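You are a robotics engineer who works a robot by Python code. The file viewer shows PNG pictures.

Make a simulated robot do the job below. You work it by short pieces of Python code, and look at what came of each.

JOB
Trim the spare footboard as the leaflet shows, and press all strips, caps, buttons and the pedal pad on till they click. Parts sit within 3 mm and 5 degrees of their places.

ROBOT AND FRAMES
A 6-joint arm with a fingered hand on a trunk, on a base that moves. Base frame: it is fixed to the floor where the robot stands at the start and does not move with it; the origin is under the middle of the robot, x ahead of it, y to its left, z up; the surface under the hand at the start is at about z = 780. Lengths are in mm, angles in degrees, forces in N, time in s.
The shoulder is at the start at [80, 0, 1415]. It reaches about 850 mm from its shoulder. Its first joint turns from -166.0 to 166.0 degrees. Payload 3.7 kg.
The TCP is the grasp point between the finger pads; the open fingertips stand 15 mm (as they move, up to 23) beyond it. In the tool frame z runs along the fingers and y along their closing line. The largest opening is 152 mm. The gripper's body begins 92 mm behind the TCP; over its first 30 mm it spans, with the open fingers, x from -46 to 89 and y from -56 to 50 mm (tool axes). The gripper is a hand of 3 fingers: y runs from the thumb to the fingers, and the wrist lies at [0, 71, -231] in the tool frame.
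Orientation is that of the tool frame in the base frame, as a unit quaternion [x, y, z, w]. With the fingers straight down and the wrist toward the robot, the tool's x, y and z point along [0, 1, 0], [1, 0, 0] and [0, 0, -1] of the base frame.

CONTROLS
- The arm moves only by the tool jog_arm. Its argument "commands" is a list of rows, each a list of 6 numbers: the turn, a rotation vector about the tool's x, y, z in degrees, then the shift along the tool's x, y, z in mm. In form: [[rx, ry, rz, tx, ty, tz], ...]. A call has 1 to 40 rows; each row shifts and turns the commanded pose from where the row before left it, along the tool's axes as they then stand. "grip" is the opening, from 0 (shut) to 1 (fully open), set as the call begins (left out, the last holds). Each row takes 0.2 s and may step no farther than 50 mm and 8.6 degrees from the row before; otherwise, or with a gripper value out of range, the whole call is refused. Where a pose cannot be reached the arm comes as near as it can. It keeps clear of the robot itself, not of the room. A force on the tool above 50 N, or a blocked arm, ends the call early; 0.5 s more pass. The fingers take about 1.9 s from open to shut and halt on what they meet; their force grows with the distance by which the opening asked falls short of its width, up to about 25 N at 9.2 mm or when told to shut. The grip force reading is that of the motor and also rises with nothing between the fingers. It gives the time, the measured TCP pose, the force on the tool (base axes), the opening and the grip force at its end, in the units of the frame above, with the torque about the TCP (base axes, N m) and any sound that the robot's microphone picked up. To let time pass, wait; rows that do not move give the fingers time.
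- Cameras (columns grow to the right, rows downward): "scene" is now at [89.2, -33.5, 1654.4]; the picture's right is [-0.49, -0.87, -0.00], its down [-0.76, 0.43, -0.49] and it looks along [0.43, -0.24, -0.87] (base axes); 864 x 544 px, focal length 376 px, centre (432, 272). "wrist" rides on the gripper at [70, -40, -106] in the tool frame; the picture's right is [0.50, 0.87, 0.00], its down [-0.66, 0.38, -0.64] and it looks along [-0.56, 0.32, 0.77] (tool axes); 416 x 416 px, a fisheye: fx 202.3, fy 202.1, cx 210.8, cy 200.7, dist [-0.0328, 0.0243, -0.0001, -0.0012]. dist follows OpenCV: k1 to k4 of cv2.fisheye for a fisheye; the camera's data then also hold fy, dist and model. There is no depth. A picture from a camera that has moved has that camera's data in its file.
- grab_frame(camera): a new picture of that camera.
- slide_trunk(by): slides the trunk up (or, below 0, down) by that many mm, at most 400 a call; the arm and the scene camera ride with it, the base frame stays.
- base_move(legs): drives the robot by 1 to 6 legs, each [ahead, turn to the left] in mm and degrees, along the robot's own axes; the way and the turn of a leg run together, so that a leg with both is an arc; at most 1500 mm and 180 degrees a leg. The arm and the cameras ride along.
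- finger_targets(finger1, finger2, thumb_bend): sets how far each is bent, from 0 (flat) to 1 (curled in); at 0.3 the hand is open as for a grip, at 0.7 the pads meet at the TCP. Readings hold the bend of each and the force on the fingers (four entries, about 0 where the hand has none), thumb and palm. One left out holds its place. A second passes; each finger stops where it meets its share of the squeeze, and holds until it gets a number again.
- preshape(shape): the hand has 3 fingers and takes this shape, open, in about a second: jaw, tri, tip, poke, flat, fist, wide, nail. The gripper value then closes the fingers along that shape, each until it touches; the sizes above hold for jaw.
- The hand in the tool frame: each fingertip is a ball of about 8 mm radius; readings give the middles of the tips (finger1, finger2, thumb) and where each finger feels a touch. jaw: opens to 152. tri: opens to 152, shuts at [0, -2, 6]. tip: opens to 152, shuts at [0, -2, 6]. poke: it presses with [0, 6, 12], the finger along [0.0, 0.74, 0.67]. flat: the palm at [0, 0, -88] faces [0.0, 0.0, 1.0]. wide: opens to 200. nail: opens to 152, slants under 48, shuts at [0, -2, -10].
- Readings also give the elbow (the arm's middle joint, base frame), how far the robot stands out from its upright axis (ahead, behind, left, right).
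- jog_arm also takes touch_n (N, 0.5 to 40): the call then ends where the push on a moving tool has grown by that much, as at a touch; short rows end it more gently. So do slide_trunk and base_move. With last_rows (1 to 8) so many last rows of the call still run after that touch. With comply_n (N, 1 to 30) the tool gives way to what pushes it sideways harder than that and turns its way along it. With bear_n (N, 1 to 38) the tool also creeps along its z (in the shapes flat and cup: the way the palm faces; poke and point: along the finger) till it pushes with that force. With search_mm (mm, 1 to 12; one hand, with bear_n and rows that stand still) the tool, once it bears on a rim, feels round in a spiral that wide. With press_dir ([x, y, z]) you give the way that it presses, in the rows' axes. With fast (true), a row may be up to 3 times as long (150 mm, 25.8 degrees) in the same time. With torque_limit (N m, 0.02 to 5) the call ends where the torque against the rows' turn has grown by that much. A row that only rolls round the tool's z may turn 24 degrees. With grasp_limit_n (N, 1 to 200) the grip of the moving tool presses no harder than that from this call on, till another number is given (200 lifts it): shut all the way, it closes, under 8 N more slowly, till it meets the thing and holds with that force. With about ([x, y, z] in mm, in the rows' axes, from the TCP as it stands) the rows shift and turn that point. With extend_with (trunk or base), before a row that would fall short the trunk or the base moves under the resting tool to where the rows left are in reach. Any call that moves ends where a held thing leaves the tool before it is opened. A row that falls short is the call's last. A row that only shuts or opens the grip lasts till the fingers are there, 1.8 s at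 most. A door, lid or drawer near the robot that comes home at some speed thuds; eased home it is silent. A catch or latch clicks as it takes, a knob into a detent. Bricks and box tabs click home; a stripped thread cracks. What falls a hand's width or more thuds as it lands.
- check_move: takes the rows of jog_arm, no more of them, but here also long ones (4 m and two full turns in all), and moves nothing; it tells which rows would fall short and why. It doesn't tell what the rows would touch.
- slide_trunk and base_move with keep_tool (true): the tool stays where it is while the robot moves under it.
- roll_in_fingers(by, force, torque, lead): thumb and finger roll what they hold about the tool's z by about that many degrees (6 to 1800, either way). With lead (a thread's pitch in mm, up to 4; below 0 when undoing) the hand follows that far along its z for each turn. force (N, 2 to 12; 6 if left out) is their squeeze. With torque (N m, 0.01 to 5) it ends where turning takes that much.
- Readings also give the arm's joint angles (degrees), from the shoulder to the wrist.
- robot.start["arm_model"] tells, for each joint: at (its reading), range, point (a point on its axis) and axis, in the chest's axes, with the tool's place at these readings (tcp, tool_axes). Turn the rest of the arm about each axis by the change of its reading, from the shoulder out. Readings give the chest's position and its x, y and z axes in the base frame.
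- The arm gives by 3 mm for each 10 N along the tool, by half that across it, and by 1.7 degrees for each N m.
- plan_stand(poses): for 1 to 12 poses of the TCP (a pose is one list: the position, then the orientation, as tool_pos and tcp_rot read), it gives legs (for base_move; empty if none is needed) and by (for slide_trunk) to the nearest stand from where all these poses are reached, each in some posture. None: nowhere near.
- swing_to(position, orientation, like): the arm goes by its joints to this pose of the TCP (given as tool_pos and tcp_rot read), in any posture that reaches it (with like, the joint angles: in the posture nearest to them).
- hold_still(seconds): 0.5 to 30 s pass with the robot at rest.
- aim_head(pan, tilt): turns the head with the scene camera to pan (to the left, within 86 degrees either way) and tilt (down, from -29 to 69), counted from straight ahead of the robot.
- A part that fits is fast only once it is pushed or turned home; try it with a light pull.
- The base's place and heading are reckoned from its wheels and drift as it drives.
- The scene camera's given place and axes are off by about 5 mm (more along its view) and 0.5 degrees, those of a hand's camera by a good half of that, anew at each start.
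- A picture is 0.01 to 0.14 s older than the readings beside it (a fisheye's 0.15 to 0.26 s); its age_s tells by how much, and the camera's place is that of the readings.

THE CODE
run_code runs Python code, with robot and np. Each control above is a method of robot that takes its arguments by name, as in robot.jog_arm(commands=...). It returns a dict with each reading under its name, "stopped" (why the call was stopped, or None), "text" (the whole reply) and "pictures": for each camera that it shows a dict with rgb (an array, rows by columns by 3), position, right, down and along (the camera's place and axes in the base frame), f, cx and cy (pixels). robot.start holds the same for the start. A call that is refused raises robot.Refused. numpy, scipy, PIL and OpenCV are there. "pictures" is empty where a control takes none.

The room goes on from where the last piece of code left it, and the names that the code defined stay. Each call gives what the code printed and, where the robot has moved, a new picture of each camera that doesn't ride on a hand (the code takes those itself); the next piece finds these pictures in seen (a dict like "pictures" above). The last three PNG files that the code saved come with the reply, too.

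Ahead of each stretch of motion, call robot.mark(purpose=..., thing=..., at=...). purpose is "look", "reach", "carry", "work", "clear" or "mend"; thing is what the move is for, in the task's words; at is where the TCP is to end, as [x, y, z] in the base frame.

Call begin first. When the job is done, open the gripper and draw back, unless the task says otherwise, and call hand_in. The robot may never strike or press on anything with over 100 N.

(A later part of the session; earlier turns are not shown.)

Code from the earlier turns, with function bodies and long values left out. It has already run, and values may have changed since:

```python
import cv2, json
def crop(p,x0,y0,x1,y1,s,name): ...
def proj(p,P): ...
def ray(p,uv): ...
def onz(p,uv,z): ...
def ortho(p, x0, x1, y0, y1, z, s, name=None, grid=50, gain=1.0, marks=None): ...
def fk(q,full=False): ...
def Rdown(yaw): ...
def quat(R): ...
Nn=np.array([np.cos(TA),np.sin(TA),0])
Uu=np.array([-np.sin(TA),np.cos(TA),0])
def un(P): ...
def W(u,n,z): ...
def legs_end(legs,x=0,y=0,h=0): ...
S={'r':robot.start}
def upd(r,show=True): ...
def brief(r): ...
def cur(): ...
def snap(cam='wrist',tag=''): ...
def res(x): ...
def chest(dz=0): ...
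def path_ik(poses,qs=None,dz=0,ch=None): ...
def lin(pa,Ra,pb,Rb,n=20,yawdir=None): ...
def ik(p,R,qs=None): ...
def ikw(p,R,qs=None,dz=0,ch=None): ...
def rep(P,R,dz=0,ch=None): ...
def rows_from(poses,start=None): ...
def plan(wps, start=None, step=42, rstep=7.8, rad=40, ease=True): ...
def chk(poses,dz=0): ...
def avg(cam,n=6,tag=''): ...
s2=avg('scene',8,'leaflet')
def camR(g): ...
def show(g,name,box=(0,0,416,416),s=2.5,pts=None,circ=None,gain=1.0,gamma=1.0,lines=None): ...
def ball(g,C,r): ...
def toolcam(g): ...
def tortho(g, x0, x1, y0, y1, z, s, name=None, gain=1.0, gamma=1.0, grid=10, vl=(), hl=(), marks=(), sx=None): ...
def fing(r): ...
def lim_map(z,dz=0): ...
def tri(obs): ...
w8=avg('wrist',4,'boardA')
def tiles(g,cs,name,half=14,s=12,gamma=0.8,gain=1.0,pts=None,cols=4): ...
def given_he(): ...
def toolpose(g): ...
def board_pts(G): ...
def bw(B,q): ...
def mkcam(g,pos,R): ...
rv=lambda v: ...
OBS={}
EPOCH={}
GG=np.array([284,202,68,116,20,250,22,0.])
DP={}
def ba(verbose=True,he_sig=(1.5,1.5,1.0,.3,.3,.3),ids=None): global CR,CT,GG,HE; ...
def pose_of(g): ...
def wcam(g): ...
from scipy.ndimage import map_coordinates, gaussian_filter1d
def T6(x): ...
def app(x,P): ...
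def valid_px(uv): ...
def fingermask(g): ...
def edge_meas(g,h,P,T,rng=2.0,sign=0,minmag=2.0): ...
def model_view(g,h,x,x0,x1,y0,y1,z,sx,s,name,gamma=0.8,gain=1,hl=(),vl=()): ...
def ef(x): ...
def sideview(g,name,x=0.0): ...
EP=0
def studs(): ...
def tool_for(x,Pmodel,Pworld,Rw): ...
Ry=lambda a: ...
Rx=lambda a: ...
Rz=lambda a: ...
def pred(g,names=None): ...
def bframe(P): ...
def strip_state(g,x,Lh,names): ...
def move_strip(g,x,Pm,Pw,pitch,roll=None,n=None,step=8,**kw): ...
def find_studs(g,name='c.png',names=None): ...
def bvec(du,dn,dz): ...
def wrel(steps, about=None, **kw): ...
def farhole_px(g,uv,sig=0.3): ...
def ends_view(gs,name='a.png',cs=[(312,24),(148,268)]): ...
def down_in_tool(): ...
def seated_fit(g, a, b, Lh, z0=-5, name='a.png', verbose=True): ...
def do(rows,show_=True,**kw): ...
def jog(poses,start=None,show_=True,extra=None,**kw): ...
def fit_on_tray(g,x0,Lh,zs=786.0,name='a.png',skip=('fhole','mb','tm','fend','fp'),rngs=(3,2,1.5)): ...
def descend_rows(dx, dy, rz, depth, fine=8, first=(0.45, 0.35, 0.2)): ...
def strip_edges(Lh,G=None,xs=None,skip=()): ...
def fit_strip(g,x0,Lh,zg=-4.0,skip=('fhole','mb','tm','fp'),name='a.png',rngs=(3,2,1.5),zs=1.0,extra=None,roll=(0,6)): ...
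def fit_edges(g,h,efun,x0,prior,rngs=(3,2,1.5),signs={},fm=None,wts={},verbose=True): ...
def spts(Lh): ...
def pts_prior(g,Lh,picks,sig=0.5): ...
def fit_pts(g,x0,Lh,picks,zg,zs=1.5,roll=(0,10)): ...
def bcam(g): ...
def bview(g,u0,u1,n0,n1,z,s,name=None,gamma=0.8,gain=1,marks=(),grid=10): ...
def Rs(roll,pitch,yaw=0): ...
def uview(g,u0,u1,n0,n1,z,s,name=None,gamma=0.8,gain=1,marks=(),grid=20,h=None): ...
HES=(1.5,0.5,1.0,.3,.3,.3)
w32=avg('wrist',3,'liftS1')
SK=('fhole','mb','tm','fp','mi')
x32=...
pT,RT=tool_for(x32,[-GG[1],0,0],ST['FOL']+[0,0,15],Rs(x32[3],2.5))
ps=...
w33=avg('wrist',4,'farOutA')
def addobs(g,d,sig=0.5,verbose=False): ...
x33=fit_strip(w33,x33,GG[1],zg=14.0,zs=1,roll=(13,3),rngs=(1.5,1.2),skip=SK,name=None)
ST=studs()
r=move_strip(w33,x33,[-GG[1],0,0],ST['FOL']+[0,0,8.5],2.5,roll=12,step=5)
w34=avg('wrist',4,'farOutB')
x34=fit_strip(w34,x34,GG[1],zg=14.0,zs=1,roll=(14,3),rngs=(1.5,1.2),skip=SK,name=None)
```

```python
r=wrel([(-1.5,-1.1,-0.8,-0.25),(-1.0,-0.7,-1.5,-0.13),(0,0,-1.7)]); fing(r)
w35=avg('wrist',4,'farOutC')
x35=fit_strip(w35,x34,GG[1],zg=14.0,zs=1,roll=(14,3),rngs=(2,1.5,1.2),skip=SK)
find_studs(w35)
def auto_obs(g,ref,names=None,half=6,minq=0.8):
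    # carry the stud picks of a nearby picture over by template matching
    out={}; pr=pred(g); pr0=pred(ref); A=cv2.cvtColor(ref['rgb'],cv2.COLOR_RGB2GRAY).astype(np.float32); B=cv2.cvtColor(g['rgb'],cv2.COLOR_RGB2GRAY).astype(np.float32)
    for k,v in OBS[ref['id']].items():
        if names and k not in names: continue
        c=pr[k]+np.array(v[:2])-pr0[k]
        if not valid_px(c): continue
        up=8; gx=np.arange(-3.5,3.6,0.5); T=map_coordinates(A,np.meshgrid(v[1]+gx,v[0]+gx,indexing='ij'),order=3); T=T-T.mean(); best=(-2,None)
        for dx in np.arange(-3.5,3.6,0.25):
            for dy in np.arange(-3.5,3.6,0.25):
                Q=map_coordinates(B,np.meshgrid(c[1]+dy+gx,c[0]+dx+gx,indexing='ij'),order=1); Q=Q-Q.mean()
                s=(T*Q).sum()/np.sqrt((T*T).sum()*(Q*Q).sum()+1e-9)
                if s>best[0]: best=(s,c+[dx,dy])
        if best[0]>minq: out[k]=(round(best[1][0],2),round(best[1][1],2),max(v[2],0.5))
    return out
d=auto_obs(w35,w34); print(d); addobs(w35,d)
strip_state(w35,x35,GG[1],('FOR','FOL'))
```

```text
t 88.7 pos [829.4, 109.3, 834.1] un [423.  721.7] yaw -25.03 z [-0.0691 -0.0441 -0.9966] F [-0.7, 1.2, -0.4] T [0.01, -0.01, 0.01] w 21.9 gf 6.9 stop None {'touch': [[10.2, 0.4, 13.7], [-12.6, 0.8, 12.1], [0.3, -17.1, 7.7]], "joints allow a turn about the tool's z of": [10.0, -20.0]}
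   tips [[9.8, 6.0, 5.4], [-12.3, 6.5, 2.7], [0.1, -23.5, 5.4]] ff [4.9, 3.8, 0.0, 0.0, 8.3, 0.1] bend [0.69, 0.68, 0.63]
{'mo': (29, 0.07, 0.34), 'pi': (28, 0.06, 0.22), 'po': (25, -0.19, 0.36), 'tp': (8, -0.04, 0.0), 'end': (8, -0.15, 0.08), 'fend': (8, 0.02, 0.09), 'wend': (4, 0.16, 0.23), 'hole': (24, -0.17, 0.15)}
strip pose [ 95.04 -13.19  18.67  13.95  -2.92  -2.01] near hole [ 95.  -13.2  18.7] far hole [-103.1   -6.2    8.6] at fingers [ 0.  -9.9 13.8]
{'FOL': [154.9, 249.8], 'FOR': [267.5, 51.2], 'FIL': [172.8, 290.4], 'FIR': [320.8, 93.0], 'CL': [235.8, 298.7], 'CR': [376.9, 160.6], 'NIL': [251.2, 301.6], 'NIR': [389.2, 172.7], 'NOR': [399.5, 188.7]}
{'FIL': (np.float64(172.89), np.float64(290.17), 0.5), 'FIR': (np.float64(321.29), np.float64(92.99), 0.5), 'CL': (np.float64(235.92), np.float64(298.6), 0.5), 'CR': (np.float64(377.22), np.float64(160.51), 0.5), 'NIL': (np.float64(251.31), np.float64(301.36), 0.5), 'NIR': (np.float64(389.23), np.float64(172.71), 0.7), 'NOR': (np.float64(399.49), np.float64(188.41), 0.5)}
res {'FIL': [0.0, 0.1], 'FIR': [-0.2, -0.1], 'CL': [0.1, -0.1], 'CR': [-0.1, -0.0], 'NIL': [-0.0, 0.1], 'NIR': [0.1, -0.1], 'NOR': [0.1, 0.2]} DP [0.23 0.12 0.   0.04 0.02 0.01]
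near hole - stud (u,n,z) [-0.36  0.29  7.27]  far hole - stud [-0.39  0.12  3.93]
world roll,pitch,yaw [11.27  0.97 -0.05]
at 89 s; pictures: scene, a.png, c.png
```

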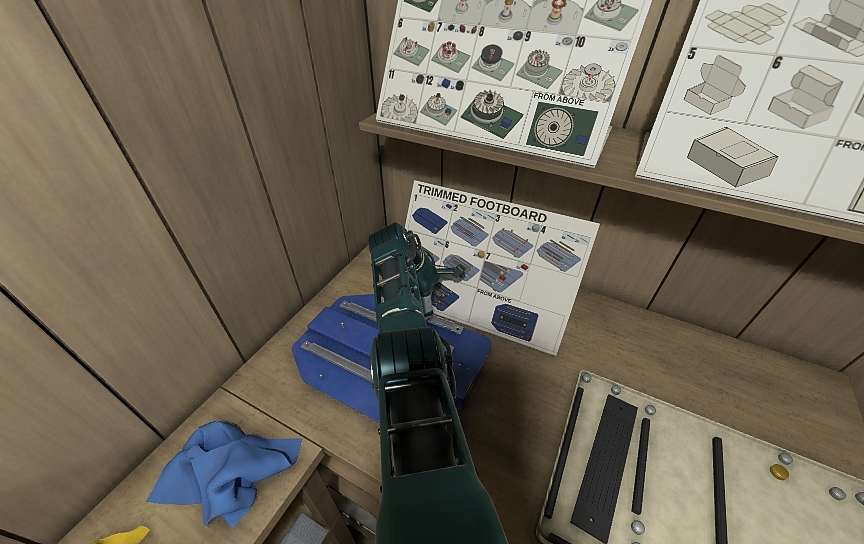

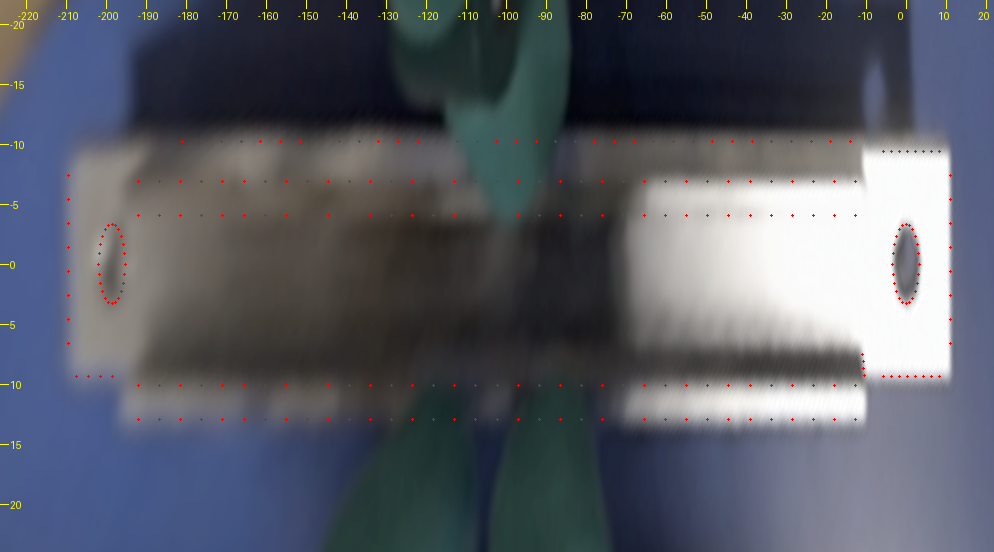

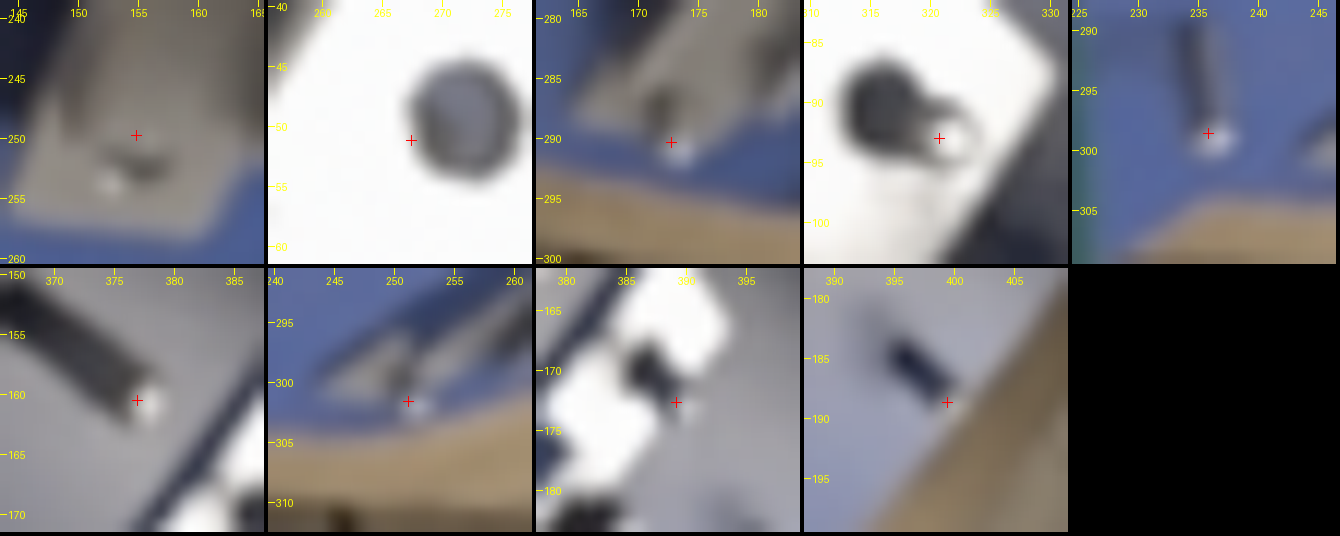

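```python
r=wrel([(-0.05,-0.15,-1.5)]*4+[(0,0,-1.5)]*6,touch_n=3); fing(r)
w36=avg('wrist',4,'farOutD')
tiles(w36,[(272,50),(153,256)],'a.png',half=20,s=16,gamma=1.0)
```

```text
t 90.9 pos [827.3, 108.5, 822.5] un [421.5 720.1] yaw -25.03 z [-0.0691 -0.0441 -0.9966] F [0.8, 1.7, -0.3] T [0.01, 0.01, -0.01] w 21.9 gf 6.9 stop stopped in row 9: the force on the tool changed by as much as was asked; the commanded pose now lies on the row's line, as far along as the tool got {'touch': [[10.1, -0.2, 13.8], [-10.7, 0.7, 11.2], [-0.3, -17.7, 8.3]], "joints allow a turn about the tool's z of": [10.0, -20.0], 'stopped in row 9': "the force on the tool changed by as much as was asked; the commanded pose now lies on the row's line, as far along as the tool got"}
   tips [[8.4, 5.2, 5.1], [-11.5, 6.6, 3.1], [-0.5, -23.1, 6.6]] ff [6.6, 3.9, 0.0, 0.2, 9.9, 0.0] bend [0.69, 0.69, 0.63]
at 91 s; pictures: scene, a.png
```

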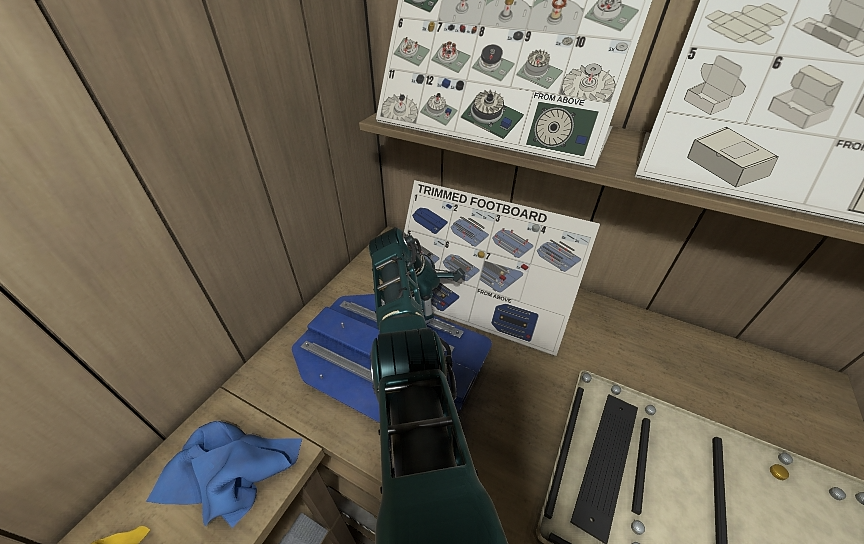

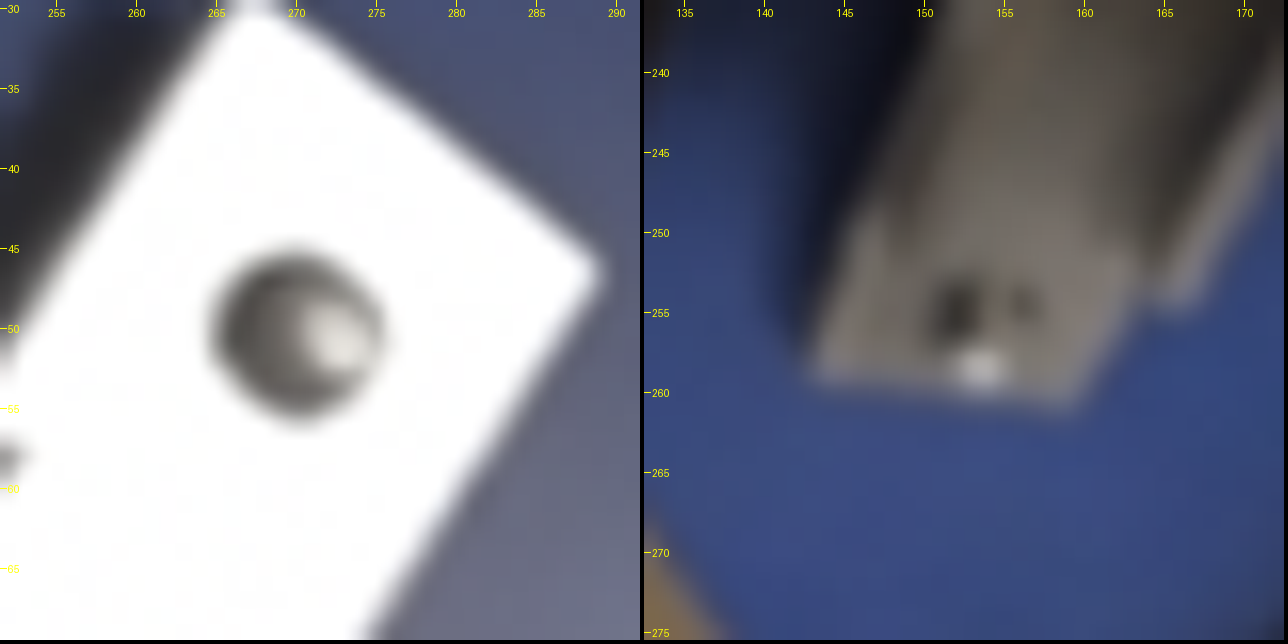

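```python
robot.mark(purpose='clear',thing='short metal strip',at=W(400,700,880).round().tolist())
r=do([[0,0,0,0,0,0]],grip=0.265); fing(r)
yaw=-123.6; Rg=Rdown(yaw); Pg=W(-394.5,591.5,0)+Rg[:,1]*6
print(rep(Pg+[0,0,797],Rg),rep(Pg+[0,0,826],Rg),rep(Pg+[0,0,797],Rg,-40))
p,R=cur()
ps=plan([(p+[0,0,55],R),(W(170,660,888),Rdown(-58)),(Pg+[0,0,872]+60*Uu+10*Nn,Rdown(yaw+7)),(Pg+[0,0,826],Rg)],step=45,rstep=8,rad=55); chk(ps); print(len(ps))
print(robot.check_move(commands=rows_from(ps+[(Pg+[0,0,794],Rg)]))['text'])
```

```text
t 92.3 pos [827.5, 108.3, 824.2] un [421.4 720.4] yaw -25.03 z [-0.0691 -0.0441 -0.9966] F [0.7, 0.0, -0.4] T [-0.01, 0.01, 0.06] w 40.6 gf 0.0 stop None {'mean force': [0.29, 0.7, 0.15], "joints allow a turn about the tool's z of": [10.0, -20.0]}
   tips [[24.3, 14.3, 6.1], [-24.7, 14.4, 5.9], [0.3, -28.7, 5.8]] ff [0.1, 0.0, 0.1, 0.0, 0.0, 0.0] bend [0.6, 0.6, 0.59]
[45, 66, 13, -38, -60, -111] e0.8 elb [-140, 429] z1110 [45, 61, 31, -34, -70, -119] e0.0 elb [-132, 421] z1081 [45, 60, 35, -34, -73, -121] e0.0 elb [-131, 420] z1039
max err 0.0 J6min -108 J7 -148..-119 J4min 31 elbow zmin 940 (n 402)
22
every row is in reach
fingertips at the last pose, as now bent (base frame): [[380.0, -562.0, 791.0], [420.0, -588.0, 791.0], [376.0, -611.0, 791.0]]
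at 92 s; pictures: scene
```

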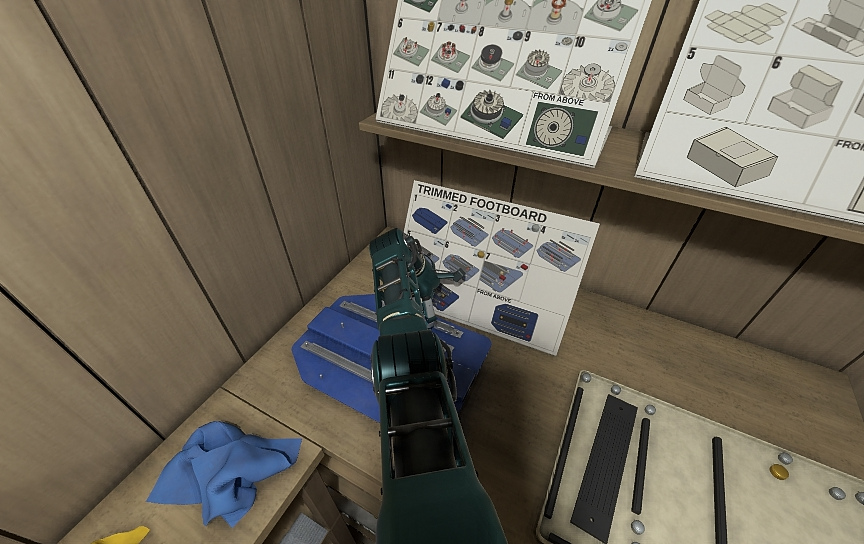

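```python
robot.mark(purpose='reach',thing='second short metal strip',at=(Pg+[0,0,800]).round().tolist())
ps=plan([(p+[0,0,55],R),(W(170,660,888),Rdown(-58)),(Pg+[0,0,868],Rg)],step=45,rstep=8,rad=55)
r=jog(ps,grip=0.265)
r=upd(robot.slide_trunk(by=-40))
w37=avg('wrist',4,'preS2'); show(w37,'b.png')
p,R=pose_of(w37); hw=R.T@(W(-376,494,786)-p); print(hw)
x37=fit_on_tray(w37,[*hw,0,0,0],GG[1])
```

```text
t 97.2 pos [393.7, -587.3, 873.9] un [-388.1  591. ] yaw -123.72 z [ 0.0046 -0.0056 -1.    ] F [0.1, 0.1, 0.3] T [0.01, 0.01, 0.01] w 40.1 gf 0.1 stop None {"joints allow a turn about the tool's z of": [20.0, -40.0]}
t 98.3 pos [394.2, -586.7, 834.8] un [-387.4  591.2] yaw -123.72 z [ 0.0021 -0.0069 -1.    ] F [-0.2, 0.5, 0.1] T [-0.01, -0.02, 0.0] w 40.1 gf 0.1 stop None {}
[97.82528692 -6.89888661 47.44936745]
{'mo': (29, -0.13, 0.51), 'mi': (19, 0.48, 0.7), 'pi': (30, -0.59, 0.71), 'po': (22, -0.61, 0.73), 'tp': (8, 0.21, 0.04), 'end': (8, -0.1, 0.06), 'wend': (4, 0.26, 0.09), 'hole': (24, 0.03, 0.11)}
pose [99.12 -5.92 47.39 -0.21  0.29  0.77] centre [-0.1 -7.3 47.9] world z 786.1
at 98 s; pictures: scene, b.png, a.png
```

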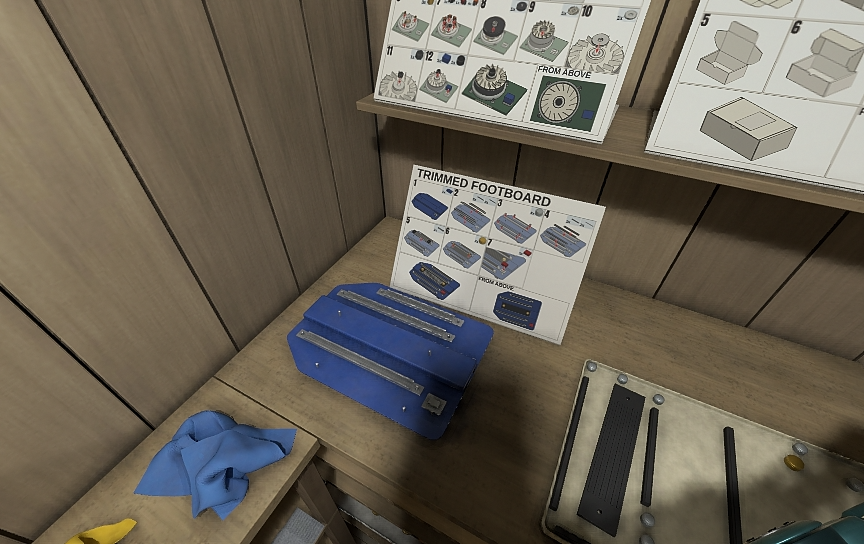

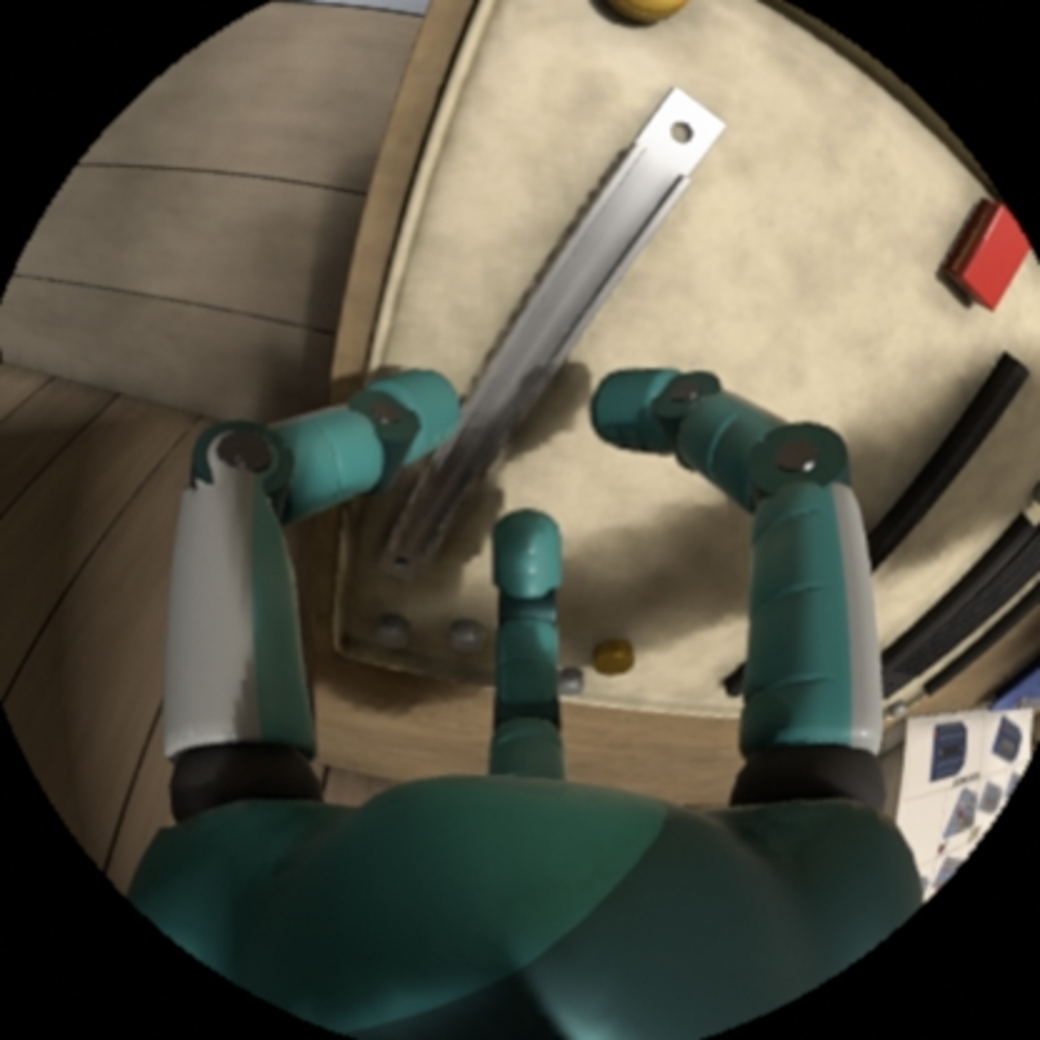

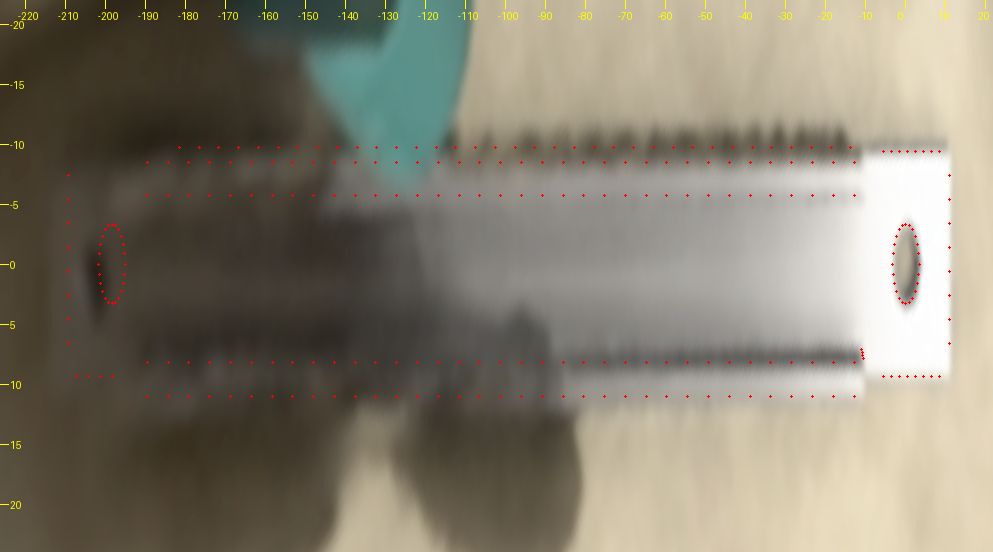

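```python
r=do(descend_rows(0.5,-1.0,0.3,43,14),touch_n=2.5); fing(r)
r=do([[0,0,0,0,0,0]]*5,grip=0,grasp_limit_n=7); fing(r)
if r['grip_force']>4 and r['gripper_width']>15:
    robot.mark(purpose='carry',thing='second short metal strip',at=W(427,488,823).round().tolist())
    r=do([[0,0,0,0,0,-4],[0,0,0,0,0,-8],[0,0,0,0,0,-10],[0,0,0,0,0,-10],[0,0,0,0,0,-8]]); fing(r)
w38=avg('wrist',3,'liftS2')
tortho(w38,-130,130,-40,30,14,8,'b.png',sx=5,hl=(-16.4,-7,2.4),gamma=0.8)
```

```text
t 101.0 pos [393.8, -587.5, 799.8] un [-388.3  591.2] yaw -124.08 z [ 0.0046 -0.0056 -1.    ] F [0.5, -0.5, 0.3] T [0.02, 0.01, 0.0] w 40.7 gf 0.0 stop stopped in row 11: the force on the tool changed by as much as was asked; the commanded pose now lies on the row's line, as far along as the tool got {"joints allow a turn about the tool's z of": [10.0, -40.0], 'stopped in row 11': "the force on the tool changed by as much as was asked; the commanded pose now lies on the row's line, as far along as the tool got"}
   tips [[24.7, 13.7, 6.4], [-24.7, 14.4, 5.9], [0.3, -28.7, 5.8]] ff [0.0, 0.0, 0.0, 0.0, 0.0, 0.1] bend [0.6, 0.6, 0.59]
t 102.9 pos [394.1, -587.1, 800.8] un [-387.8  591.3] yaw -124.08 z [ 0.0021 -0.0069 -1.    ] F [-0.5, 0.8, 2.2] T [0.04, -0.01, 0.0] w 24.5 gf 7.2 stop None {'mean force': [0.19, 0.14, 1.34], 'touch': [[13.0, 2.0, 6.7], [-12.0, 0.9, 6.5], [0.1, -17.9, 6.9]], "joints allow a turn about the tool's z of": [10.0, -40.0]}
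   tips [[12.7, 7.2, 3.1], [-11.9, 7.1, 4.9], [-0.4, -22.7, 6.0]] ff [2.3, 5.6, 0.1, 0.0, 7.5, 0.0] bend [0.68, 0.68, 0.62]
t 104.4 pos [392.1, -586.4, 840.3] un [-387.9  589.2] yaw -124.08 z [ 0.0027 -0.005  -1.    ] F [-0.1, 0.1, -0.7] T [-0.03, 0.02, -0.02] w 23.6 gf 6.8 stop None {'touch': [[11.5, 1.3, 11.5], [-10.1, 0.0, 12.5], [0.0, -17.7, 6.9]], "joints allow a turn about the tool's z of": [20.0, -40.0]}
   tips [[11.8, 7.8, 2.6], [-9.4, 6.0, 3.9], [-0.4, -22.7, 6.0]] ff [2.6, 5.1, 0.1, 0.0, 7.5, 0.0] bend [0.69, 0.69, 0.62]
at 104 s; pictures: scene, b.png
```

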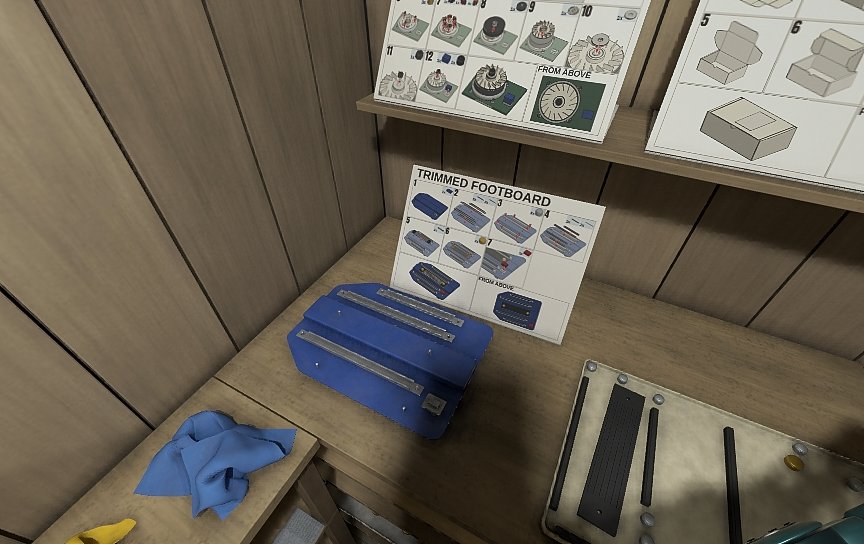

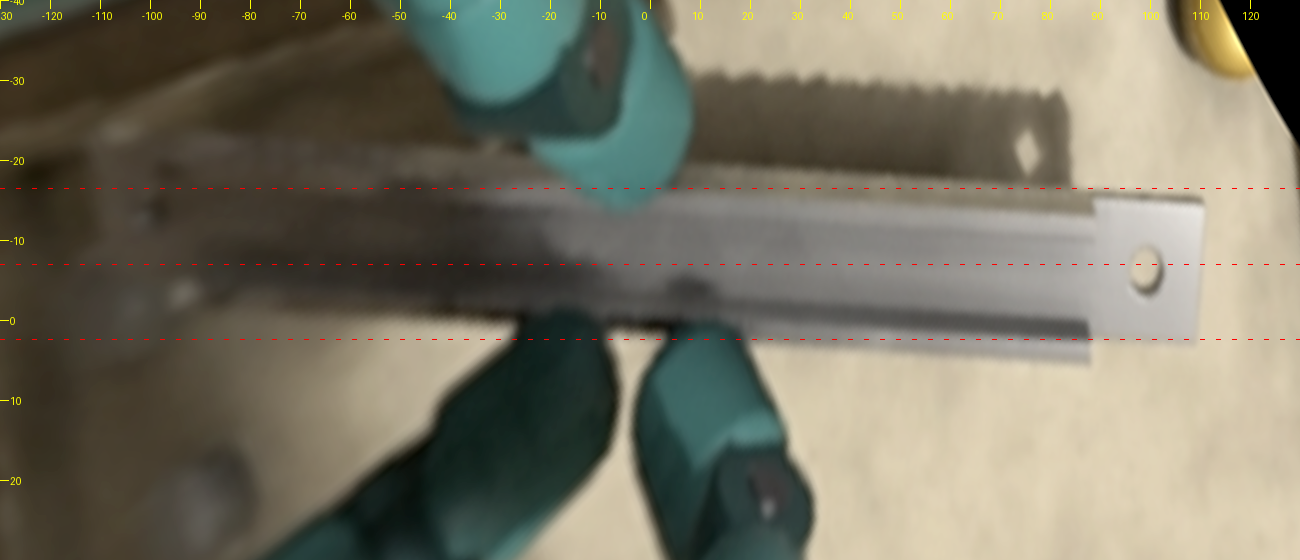

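```python
x38=fit_strip(w38,[99,-6.3,14.0,11,0,2.2],GG[1],zg=14.3,zs=1,roll=(11,4),rngs=(2.5,1.5,1.2),skip=SK+('fend',),name='b.png')
ST=studs()
pT,RT=tool_for(x38,[-GG[1],0,0],ST['NOL']+[0,0,15],Rs(x38[3],2.0)); print(un(pT),pT)
ps=plan([(W(-320,610,868),Rdown(-115)),(W(170,650,880),Rdown(-50)),(pT+[0,0,32]+5*Uu+30*Nn,RT),(pT,RT)],step=36,rstep=7,rad=50); o=chk(ps); print(len(ps), rep(pT-[0,0,26],RT))
print(np.round([np.r_[un(p_),p_[2],oo] for (p_,R_),oo in zip(ps,o)],0)[8:])
Pp,e=tri([(mkcam(s2,s2['position']+DP[s2['id']][:3],rv(DP[s2['id']][3:])@camR(s2)),proj(s2,np.array([617,60,790.]))),(wcam(w8),proj(w8,np.array([548,40,790.])))]); print(bframe(Pp),Pp,e)
```

```text
{'mo': (25, -0.04, 0.39), 'pi': (21, 0.34, 0.29), 'po': (27, -0.16, 0.16), 'tp': (8, -0.15, 0.1), 'end': (5, -0.38, 0.35), 'wend': (4, 0.09, 0.06), 'hole': (23, -0.1, 0.5)}
strip pose [98.8  -6.57 11.9  10.6   1.35  1.86] near hole [98.8 -6.6 11.9] far hole [-99.5 -13.   16.6] at fingers [ 0.  -9.8 14.2]
[426.53155912 486.75318002] [614.25693029 203.82897922 846.63197235]
max err 0.0 J6min -114 J7 -156..-129 J4min 52 elbow zmin 900 (n 310)
27 [-58, 28, 108, -34, -107, -143] e0.0 elb [251, 302] z890
[[-102.  628.  873.    0. -109. -153.  106.  920.  416.]
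 [ -67.  631.  874.    0. -110. -154.  109.  915.  415.]
 [ -32.  633.  875.    0. -111. -155.  111.  912.  415.]
 [   3.  636.  876.    0. -112. -155.  113.  910.  415.]
 [  38.  639.  877.    0. -112. -155.  113.  909.  415.]
 [  73.  642.  878.    0. -112. -156.  113.  909.  414.]
 [ 108.  645.  878.    0. -112. -156.  113.  911.  415.]
 [ 143.  646.  879.    0. -112. -155.  112.  913.  414.]
 [ 178.  641.  880.    0. -112. -155.  112.  913.  410.]
 [ 211.  629.  880.    0. -113. -155.  113.  912.  402.]
 [ 242.  613.  880.    0. -113. -155.  114.  910.  393.]
 [ 273.  597.  879.    0. -114. -155.  114.  909.  383.]
 [ 305.  581.  879.    0. -114. -154.  114.  909.  374.]
 [ 336.  565.  879.    0. -114. -153.  113.  911.  364.]
 [ 367.  550.  879.    0. -114. -152.  111.  914.  355.]
 [ 398.  533.  878.    0. -113. -151.  109.  918.  345.]
 [ 425.  513.  872.    0. -112. -149.  107.  917.  331.]
 [ 428.  495.  856.    0. -111. -147.  109.  906.  317.]
 [ 427.  487.  847.    0. -111. -146.  110.  900.  310.]]
[-49.70661082 -94.44664727  25.60880829] [585.50316336  54.86831108 839.53574041] [[-0.2, 0.0], [0.0, -0.4]]
at 104 s; pictures: b.png
```

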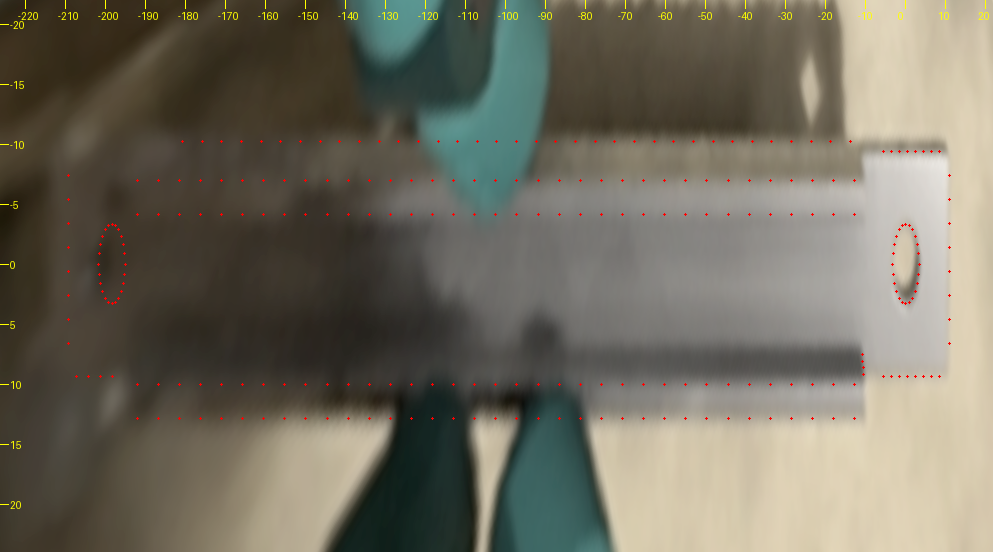

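```python
ps=plan([(W(-320,610,868),Rdown(-115)),(W(170,655,875),Rdown(-50)),(pT+[0,0,27]+8*Uu+32*Nn,RT),(pT,RT)],step=36,rstep=7,rad=40)
r=jog(ps); fing(r)
w39=avg('wrist',4,'nearOutA')
x39=fit_strip(w39,x38,GG[1],zg=14.2,zs=1,roll=(11,3),rngs=(3,1.5,1.2),skip=SK)
find_studs(w39); show(w39,'b.png',gamma=0.8)
```

```text
t 110.2 pos [613.6, 203.0, 848.2] un [425.5 486.5] yaw -21.44 z [-0.0071 -0.0073 -0.9999] F [0.1, 0.3, 0.3] T [-0.02, -0.01, -0.01] w 24.3 gf 6.9 stop None {'touch': [[11.6, 0.5, 11.5], [-10.6, 0.0, 13.2], [0.6, -18.5, 7.0]], "joints allow a turn about the tool's z of": [10.0, -30.0]}
   tips [[11.8, 7.8, 2.6], [-9.4, 6.0, 3.9], [-0.4, -22.7, 6.0]] ff [3.4, 3.8, 0.0, 0.1, 7.0, 0.0] bend [0.69, 0.69, 0.62]
{'mo': (30, 0.09, 0.24), 'pi': (27, 0.07, 0.21), 'po': (26, -0.31, 0.37), 'tp': (8, 0.07, 0.0), 'end': (8, -0.16, 0.07), 'fend': (7, 0.13, 0.45), 'wend': (4, 0.14, 0.15), 'hole': (24, 0.08, 0.15)}
strip pose [98.4  -6.67 12.3  12.09  0.77  1.88] near hole [98.4 -6.7 12.3] far hole [-100.   -13.2   15. ] at fingers [ 0.  -9.9 13.6]
{'FIL': [22.0, 209.5], 'CL': [48.7, 220.6], 'NIL': [102.1, 250.0], 'NIR': [210.9, 11.8], 'NOL': [152.8, 230.5], 'NOR': [273.7, 51.2]}
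at 110 s; pictures: scene, a.png, c.png, b.png
```

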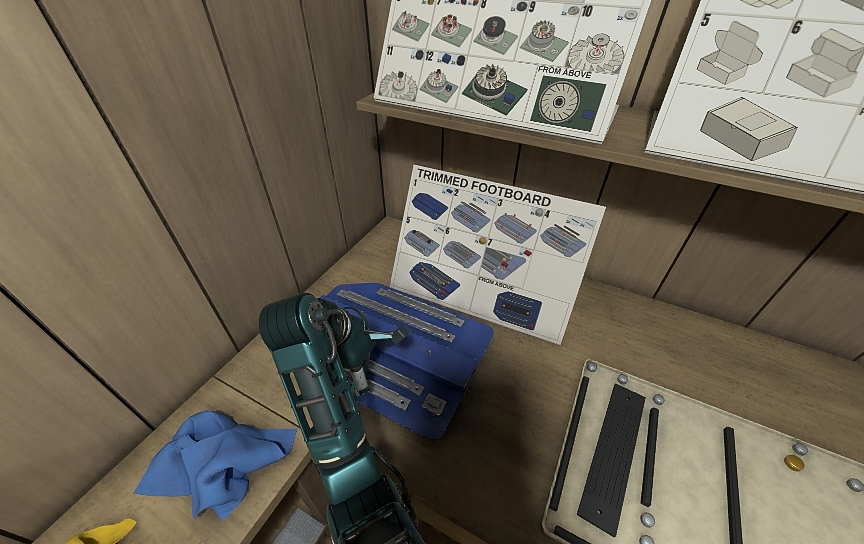

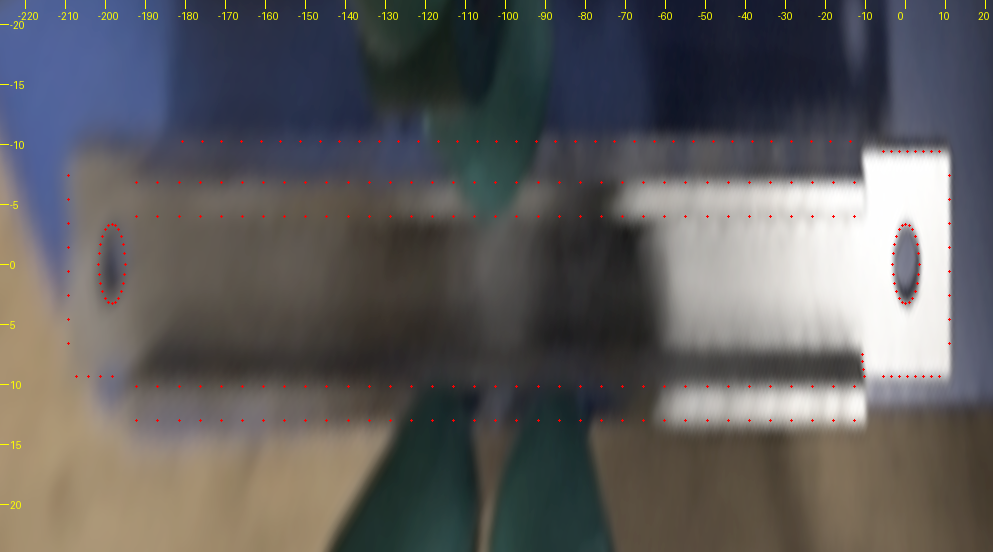

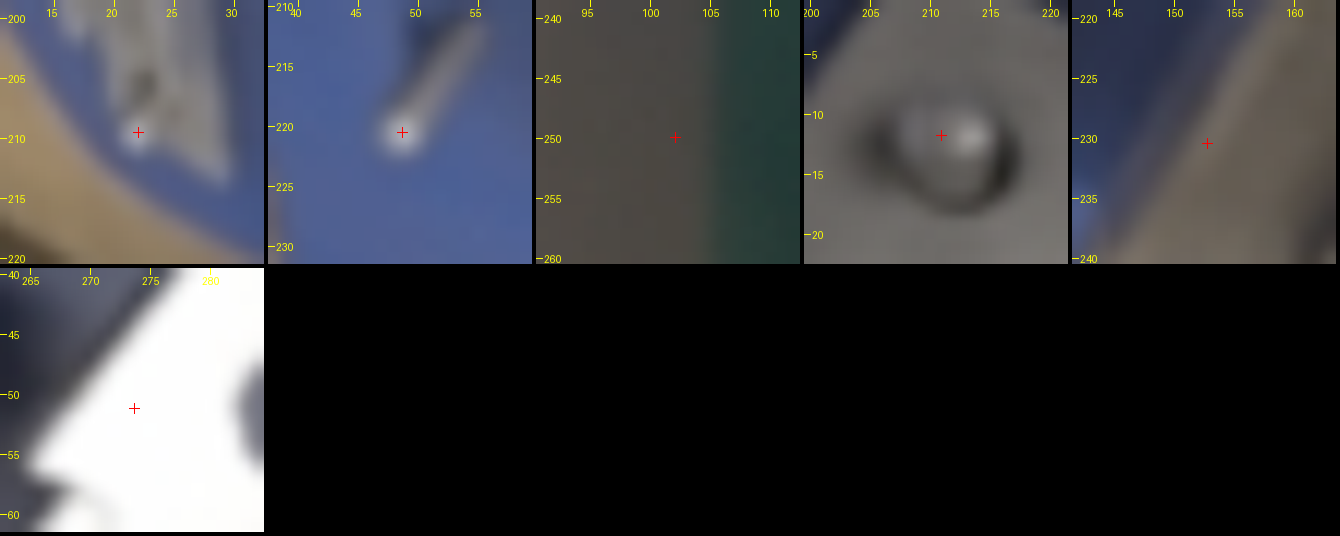

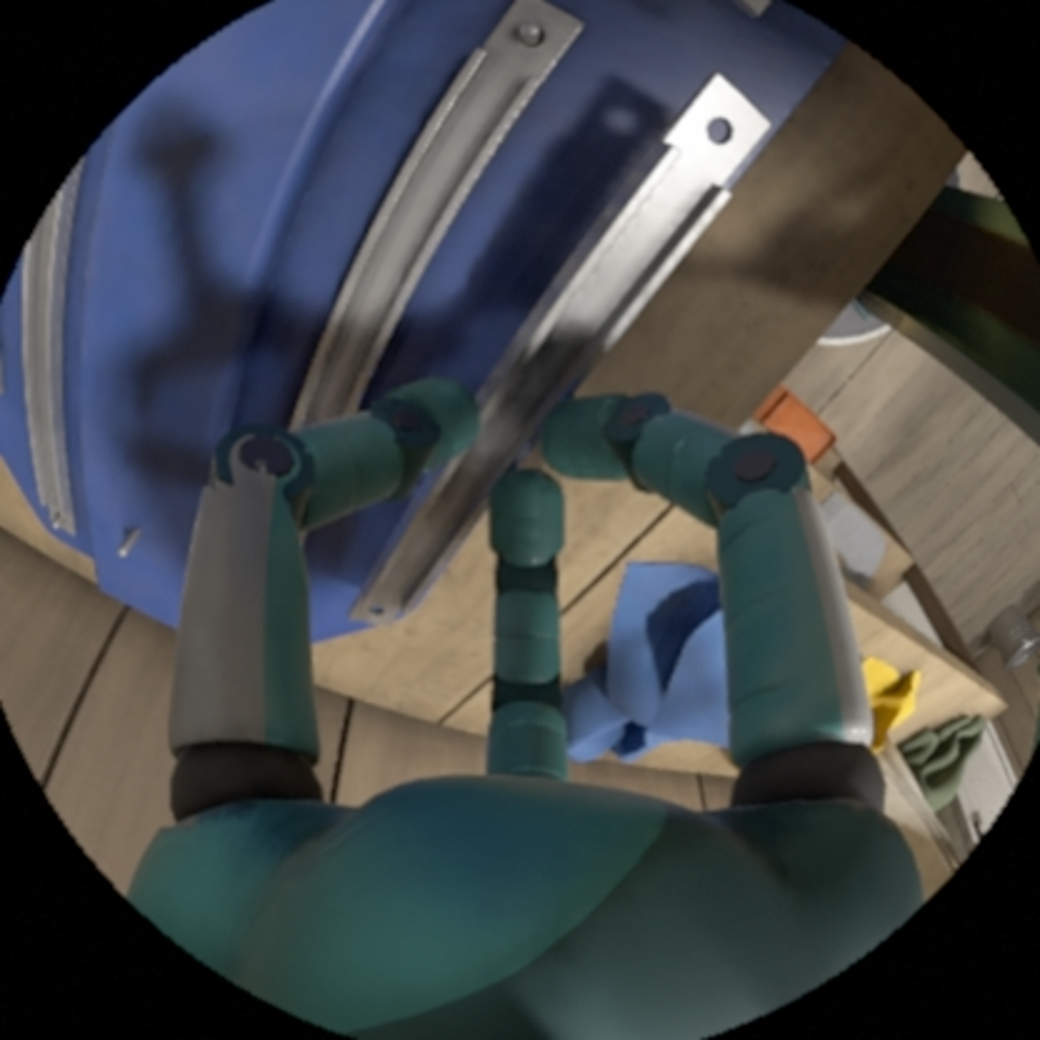

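```python
addobs(w39,dict(FIL=(21.9,209.4),CL=(48.9,220.2),NIR=(211.4,12.2)))
x39=fit_strip(w39,x39,GG[1],zg=14.0,zs=1,roll=(11,3),rngs=(1.5,1.2),skip=SK,name=None)
strip_state(w39,x39,GG[1],('NOR','NOL'))
ST=studs()
r=move_strip(w39,x39,[-GG[1],0,0],ST['NOL']+[0,0,7.5],None,step=4); fing(r)
w40=avg('wrist',4,'nearOutB')
x40=fit_strip(w40,x39,GG[1],zg=14.0,zs=1,roll=(11,3),rngs=(2,1.5,1.2),skip=SK)
find_studs(w40)
d=auto_obs(w40,w39); print(d); addobs(w40,d)
strip_state(w40,x40,GG[1],('NOR','NOL'))
```

```text
res {'FIL': [0.2, -0.1], 'CL': [-0.1, 0.2], 'NIR': [-0.0, -0.1]} DP [ 0.1  -0.07  0.17 -0.01 -0.    0.04]
{'mo': (30, 0.09, 0.23), 'pi': (27, 0.08, 0.2), 'po': (26, -0.3, 0.37), 'tp': (8, 0.05, 0.04), 'end': (8, -0.21, 0.06), 'fend': (7, 0.04, 0.44), 'wend': (4, 0.13, 0.16), 'hole': (24, 0.05, 0.14)}
strip pose [98.38 -6.75 12.1  12.18  0.84  1.87] near hole [98.4 -6.7 12.1] far hole [-100.1  -13.2   15. ] at fingers [  0.  -10.   13.5]
near hole - stud (u,n,z) [ 0.07 -1.16 23.03]  far hole - stud [ 1.000e-02 -6.500e-01  1.796e+01]
world roll,pitch,yaw [11.92  1.46  0.15]
t 111.5 pos [616.6, 202.7, 835.3] un [426.4 489.4] yaw -21.35 z [-0.0116 -0.0079 -0.9999] F [-0.8, 0.4, -0.2] T [0.01, 0.0, 0.01] w 23.8 gf 6.8 stop None {'touch': [[12.0, 0.4, 11.4], [-10.1, 0.0, 12.6], [0.0, -17.3, 7.2]], "joints allow a turn about the tool's z of": [10.0, -30.0]}
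   tips [[11.8, 7.8, 2.6], [-9.9, 6.6, 4.7], [-0.4, -22.7, 6.0]] ff [3.2, 3.9, 0.1, 0.0, 6.8, 0.0] bend [0.69, 0.69, 0.62]
{'mo': (28, 0.07, 0.19), 'pi': (30, -0.04, 0.26), 'po': (26, -0.16, 0.24), 'tp': (8, 0.2, 0.06), 'end': (8, -0.09, 0.06), 'fend': (8, -0.01, 0.14), 'wend': (4, 0.09, 0.05), 'hole': (24, 0.08, 0.14)}
strip pose [98.58 -6.65 11.83 12.14  1.17  1.87] near hole [98.6 -6.6 11.8] far hole [-99.8 -13.1  15.9] at fingers [ 0.  -9.9 13.9]
{'FIL': [18.1, 216.5], 'CL': [45.0, 229.7], 'NIL': [100.9, 258.2], 'NIR': [215.6, 8.4], 'NOL': [152.9, 240.1], 'NOR': [283.3, 52.6]}
{'FIL': (np.float64(17.21), np.float64(215.3), 0.5), 'CL': (np.float64(44.04), np.float64(228.3), 0.5), 'NIR': (np.float64(214.12), np.float64(7.3), 0.5)}
res {'FIL': [0.3, 0.2], 'CL': [0.0, 0.2], 'NIR': [0.1, -0.0]} DP [-0.81  0.56  0.33  0.02 -0.03  0.09]
near hole - stud (u,n,z) [ 0.63 -0.12 10.87]  far hole - stud [0.53 0.26 4.46]
world roll,pitch,yaw [11.72  1.85  0.11]
at 111 s; pictures: scene, a.png, c.png
```

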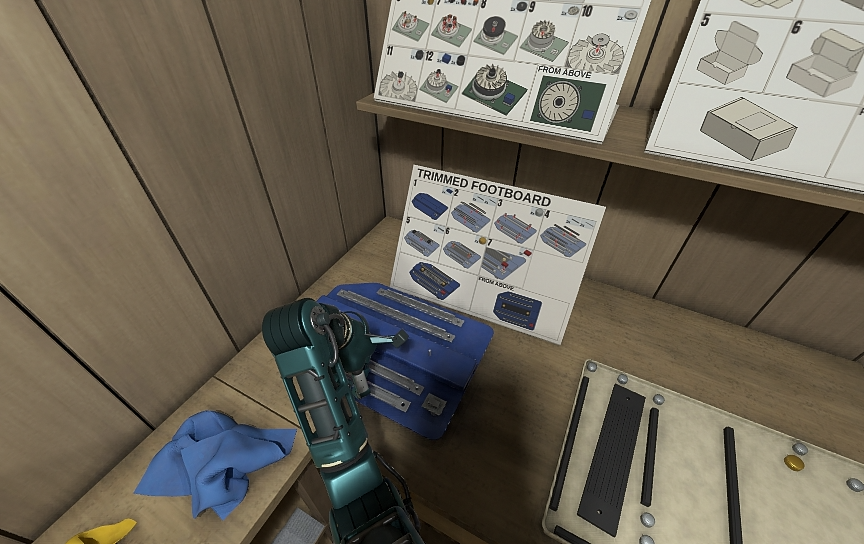

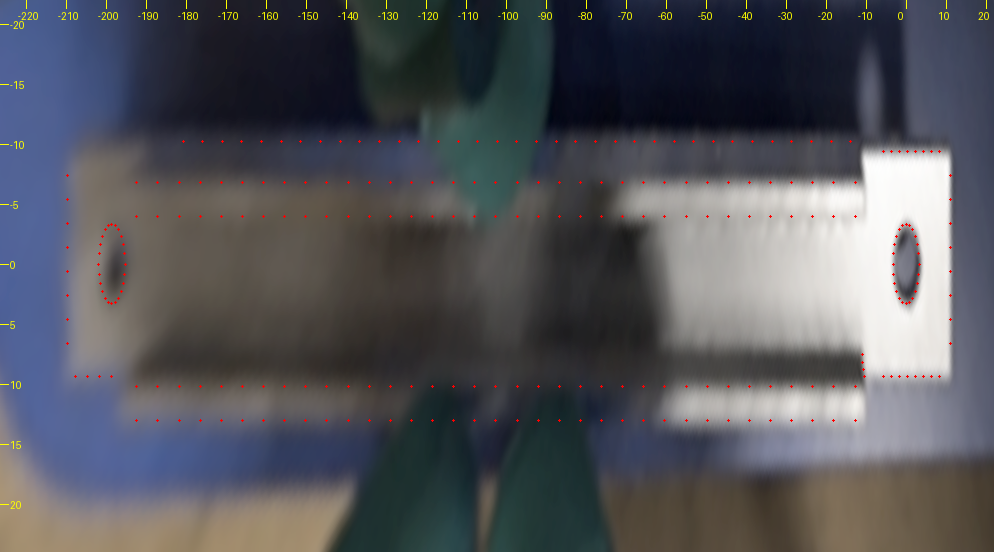

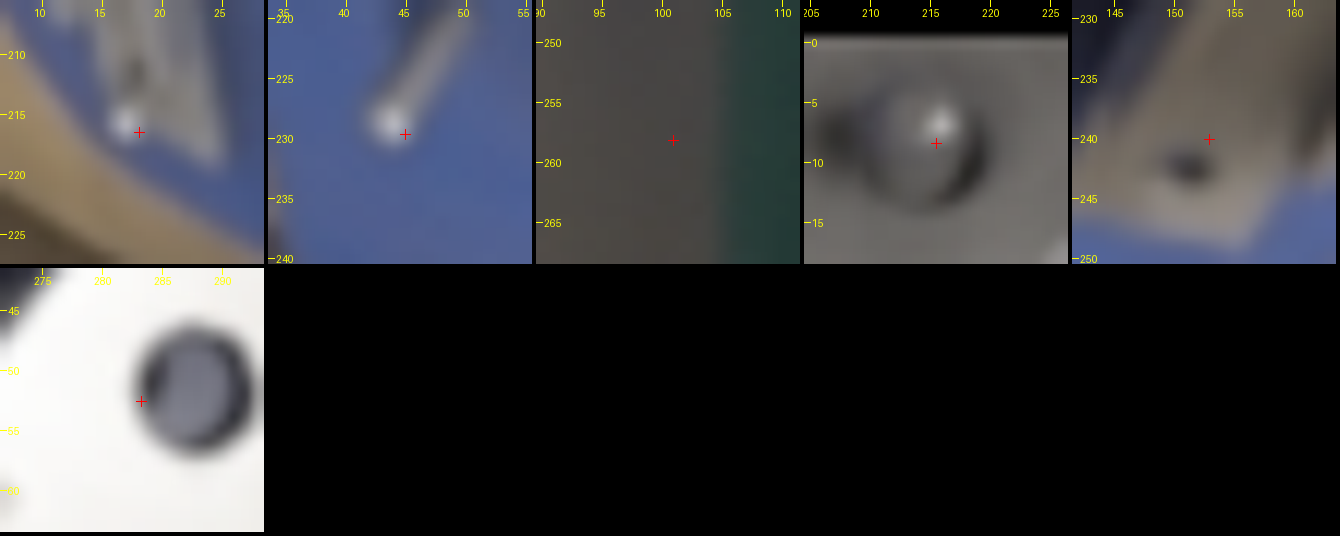

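```python
r=wrel([(-0.3,-0.05,-1.5),(-0.15,0,-1.5)]+[(0,0,-1.8)]*9,touch_n=3); fing(r)
w41=avg('wrist',4,'nearOutC')
tiles(w41,[(286,52),(151,247)],'a.png',half=20,s=16,gamma=1.0)
```

```text
t 112.9 pos [614.5, 204.3, 831.1] un [427.1 486.8] yaw -21.45 z [-0.0121 -0.0107 -0.9999] F [-1.9, -1.5, 0.1] T [0.02, 0.02, 0.03] w 24.4 gf 7.2 stop stopped in row 5: the force on the tool changed by as much as was asked; the commanded pose now lies on the row's line, as far along as the tool got {'touch': [[12.0, 0.6, 12.6], [-10.3, -0.1, 12.5], [-0.8, -18.8, 6.6]], "joints allow a turn about the tool's z of": [20.0, -30.0], 'stopped in row 5': "the force on the tool changed by as much as was asked; the commanded pose now lies on the row's line, as far along as the tool got"}
   tips [[11.8, 7.8, 2.6], [-9.3, 6.5, 4.6], [-0.4, -22.7, 6.0]] ff [5.2, 4.7, 0.0, 0.0, 8.2, 0.0] bend [0.69, 0.69, 0.62]
at 113 s; pictures: scene, a.png
```

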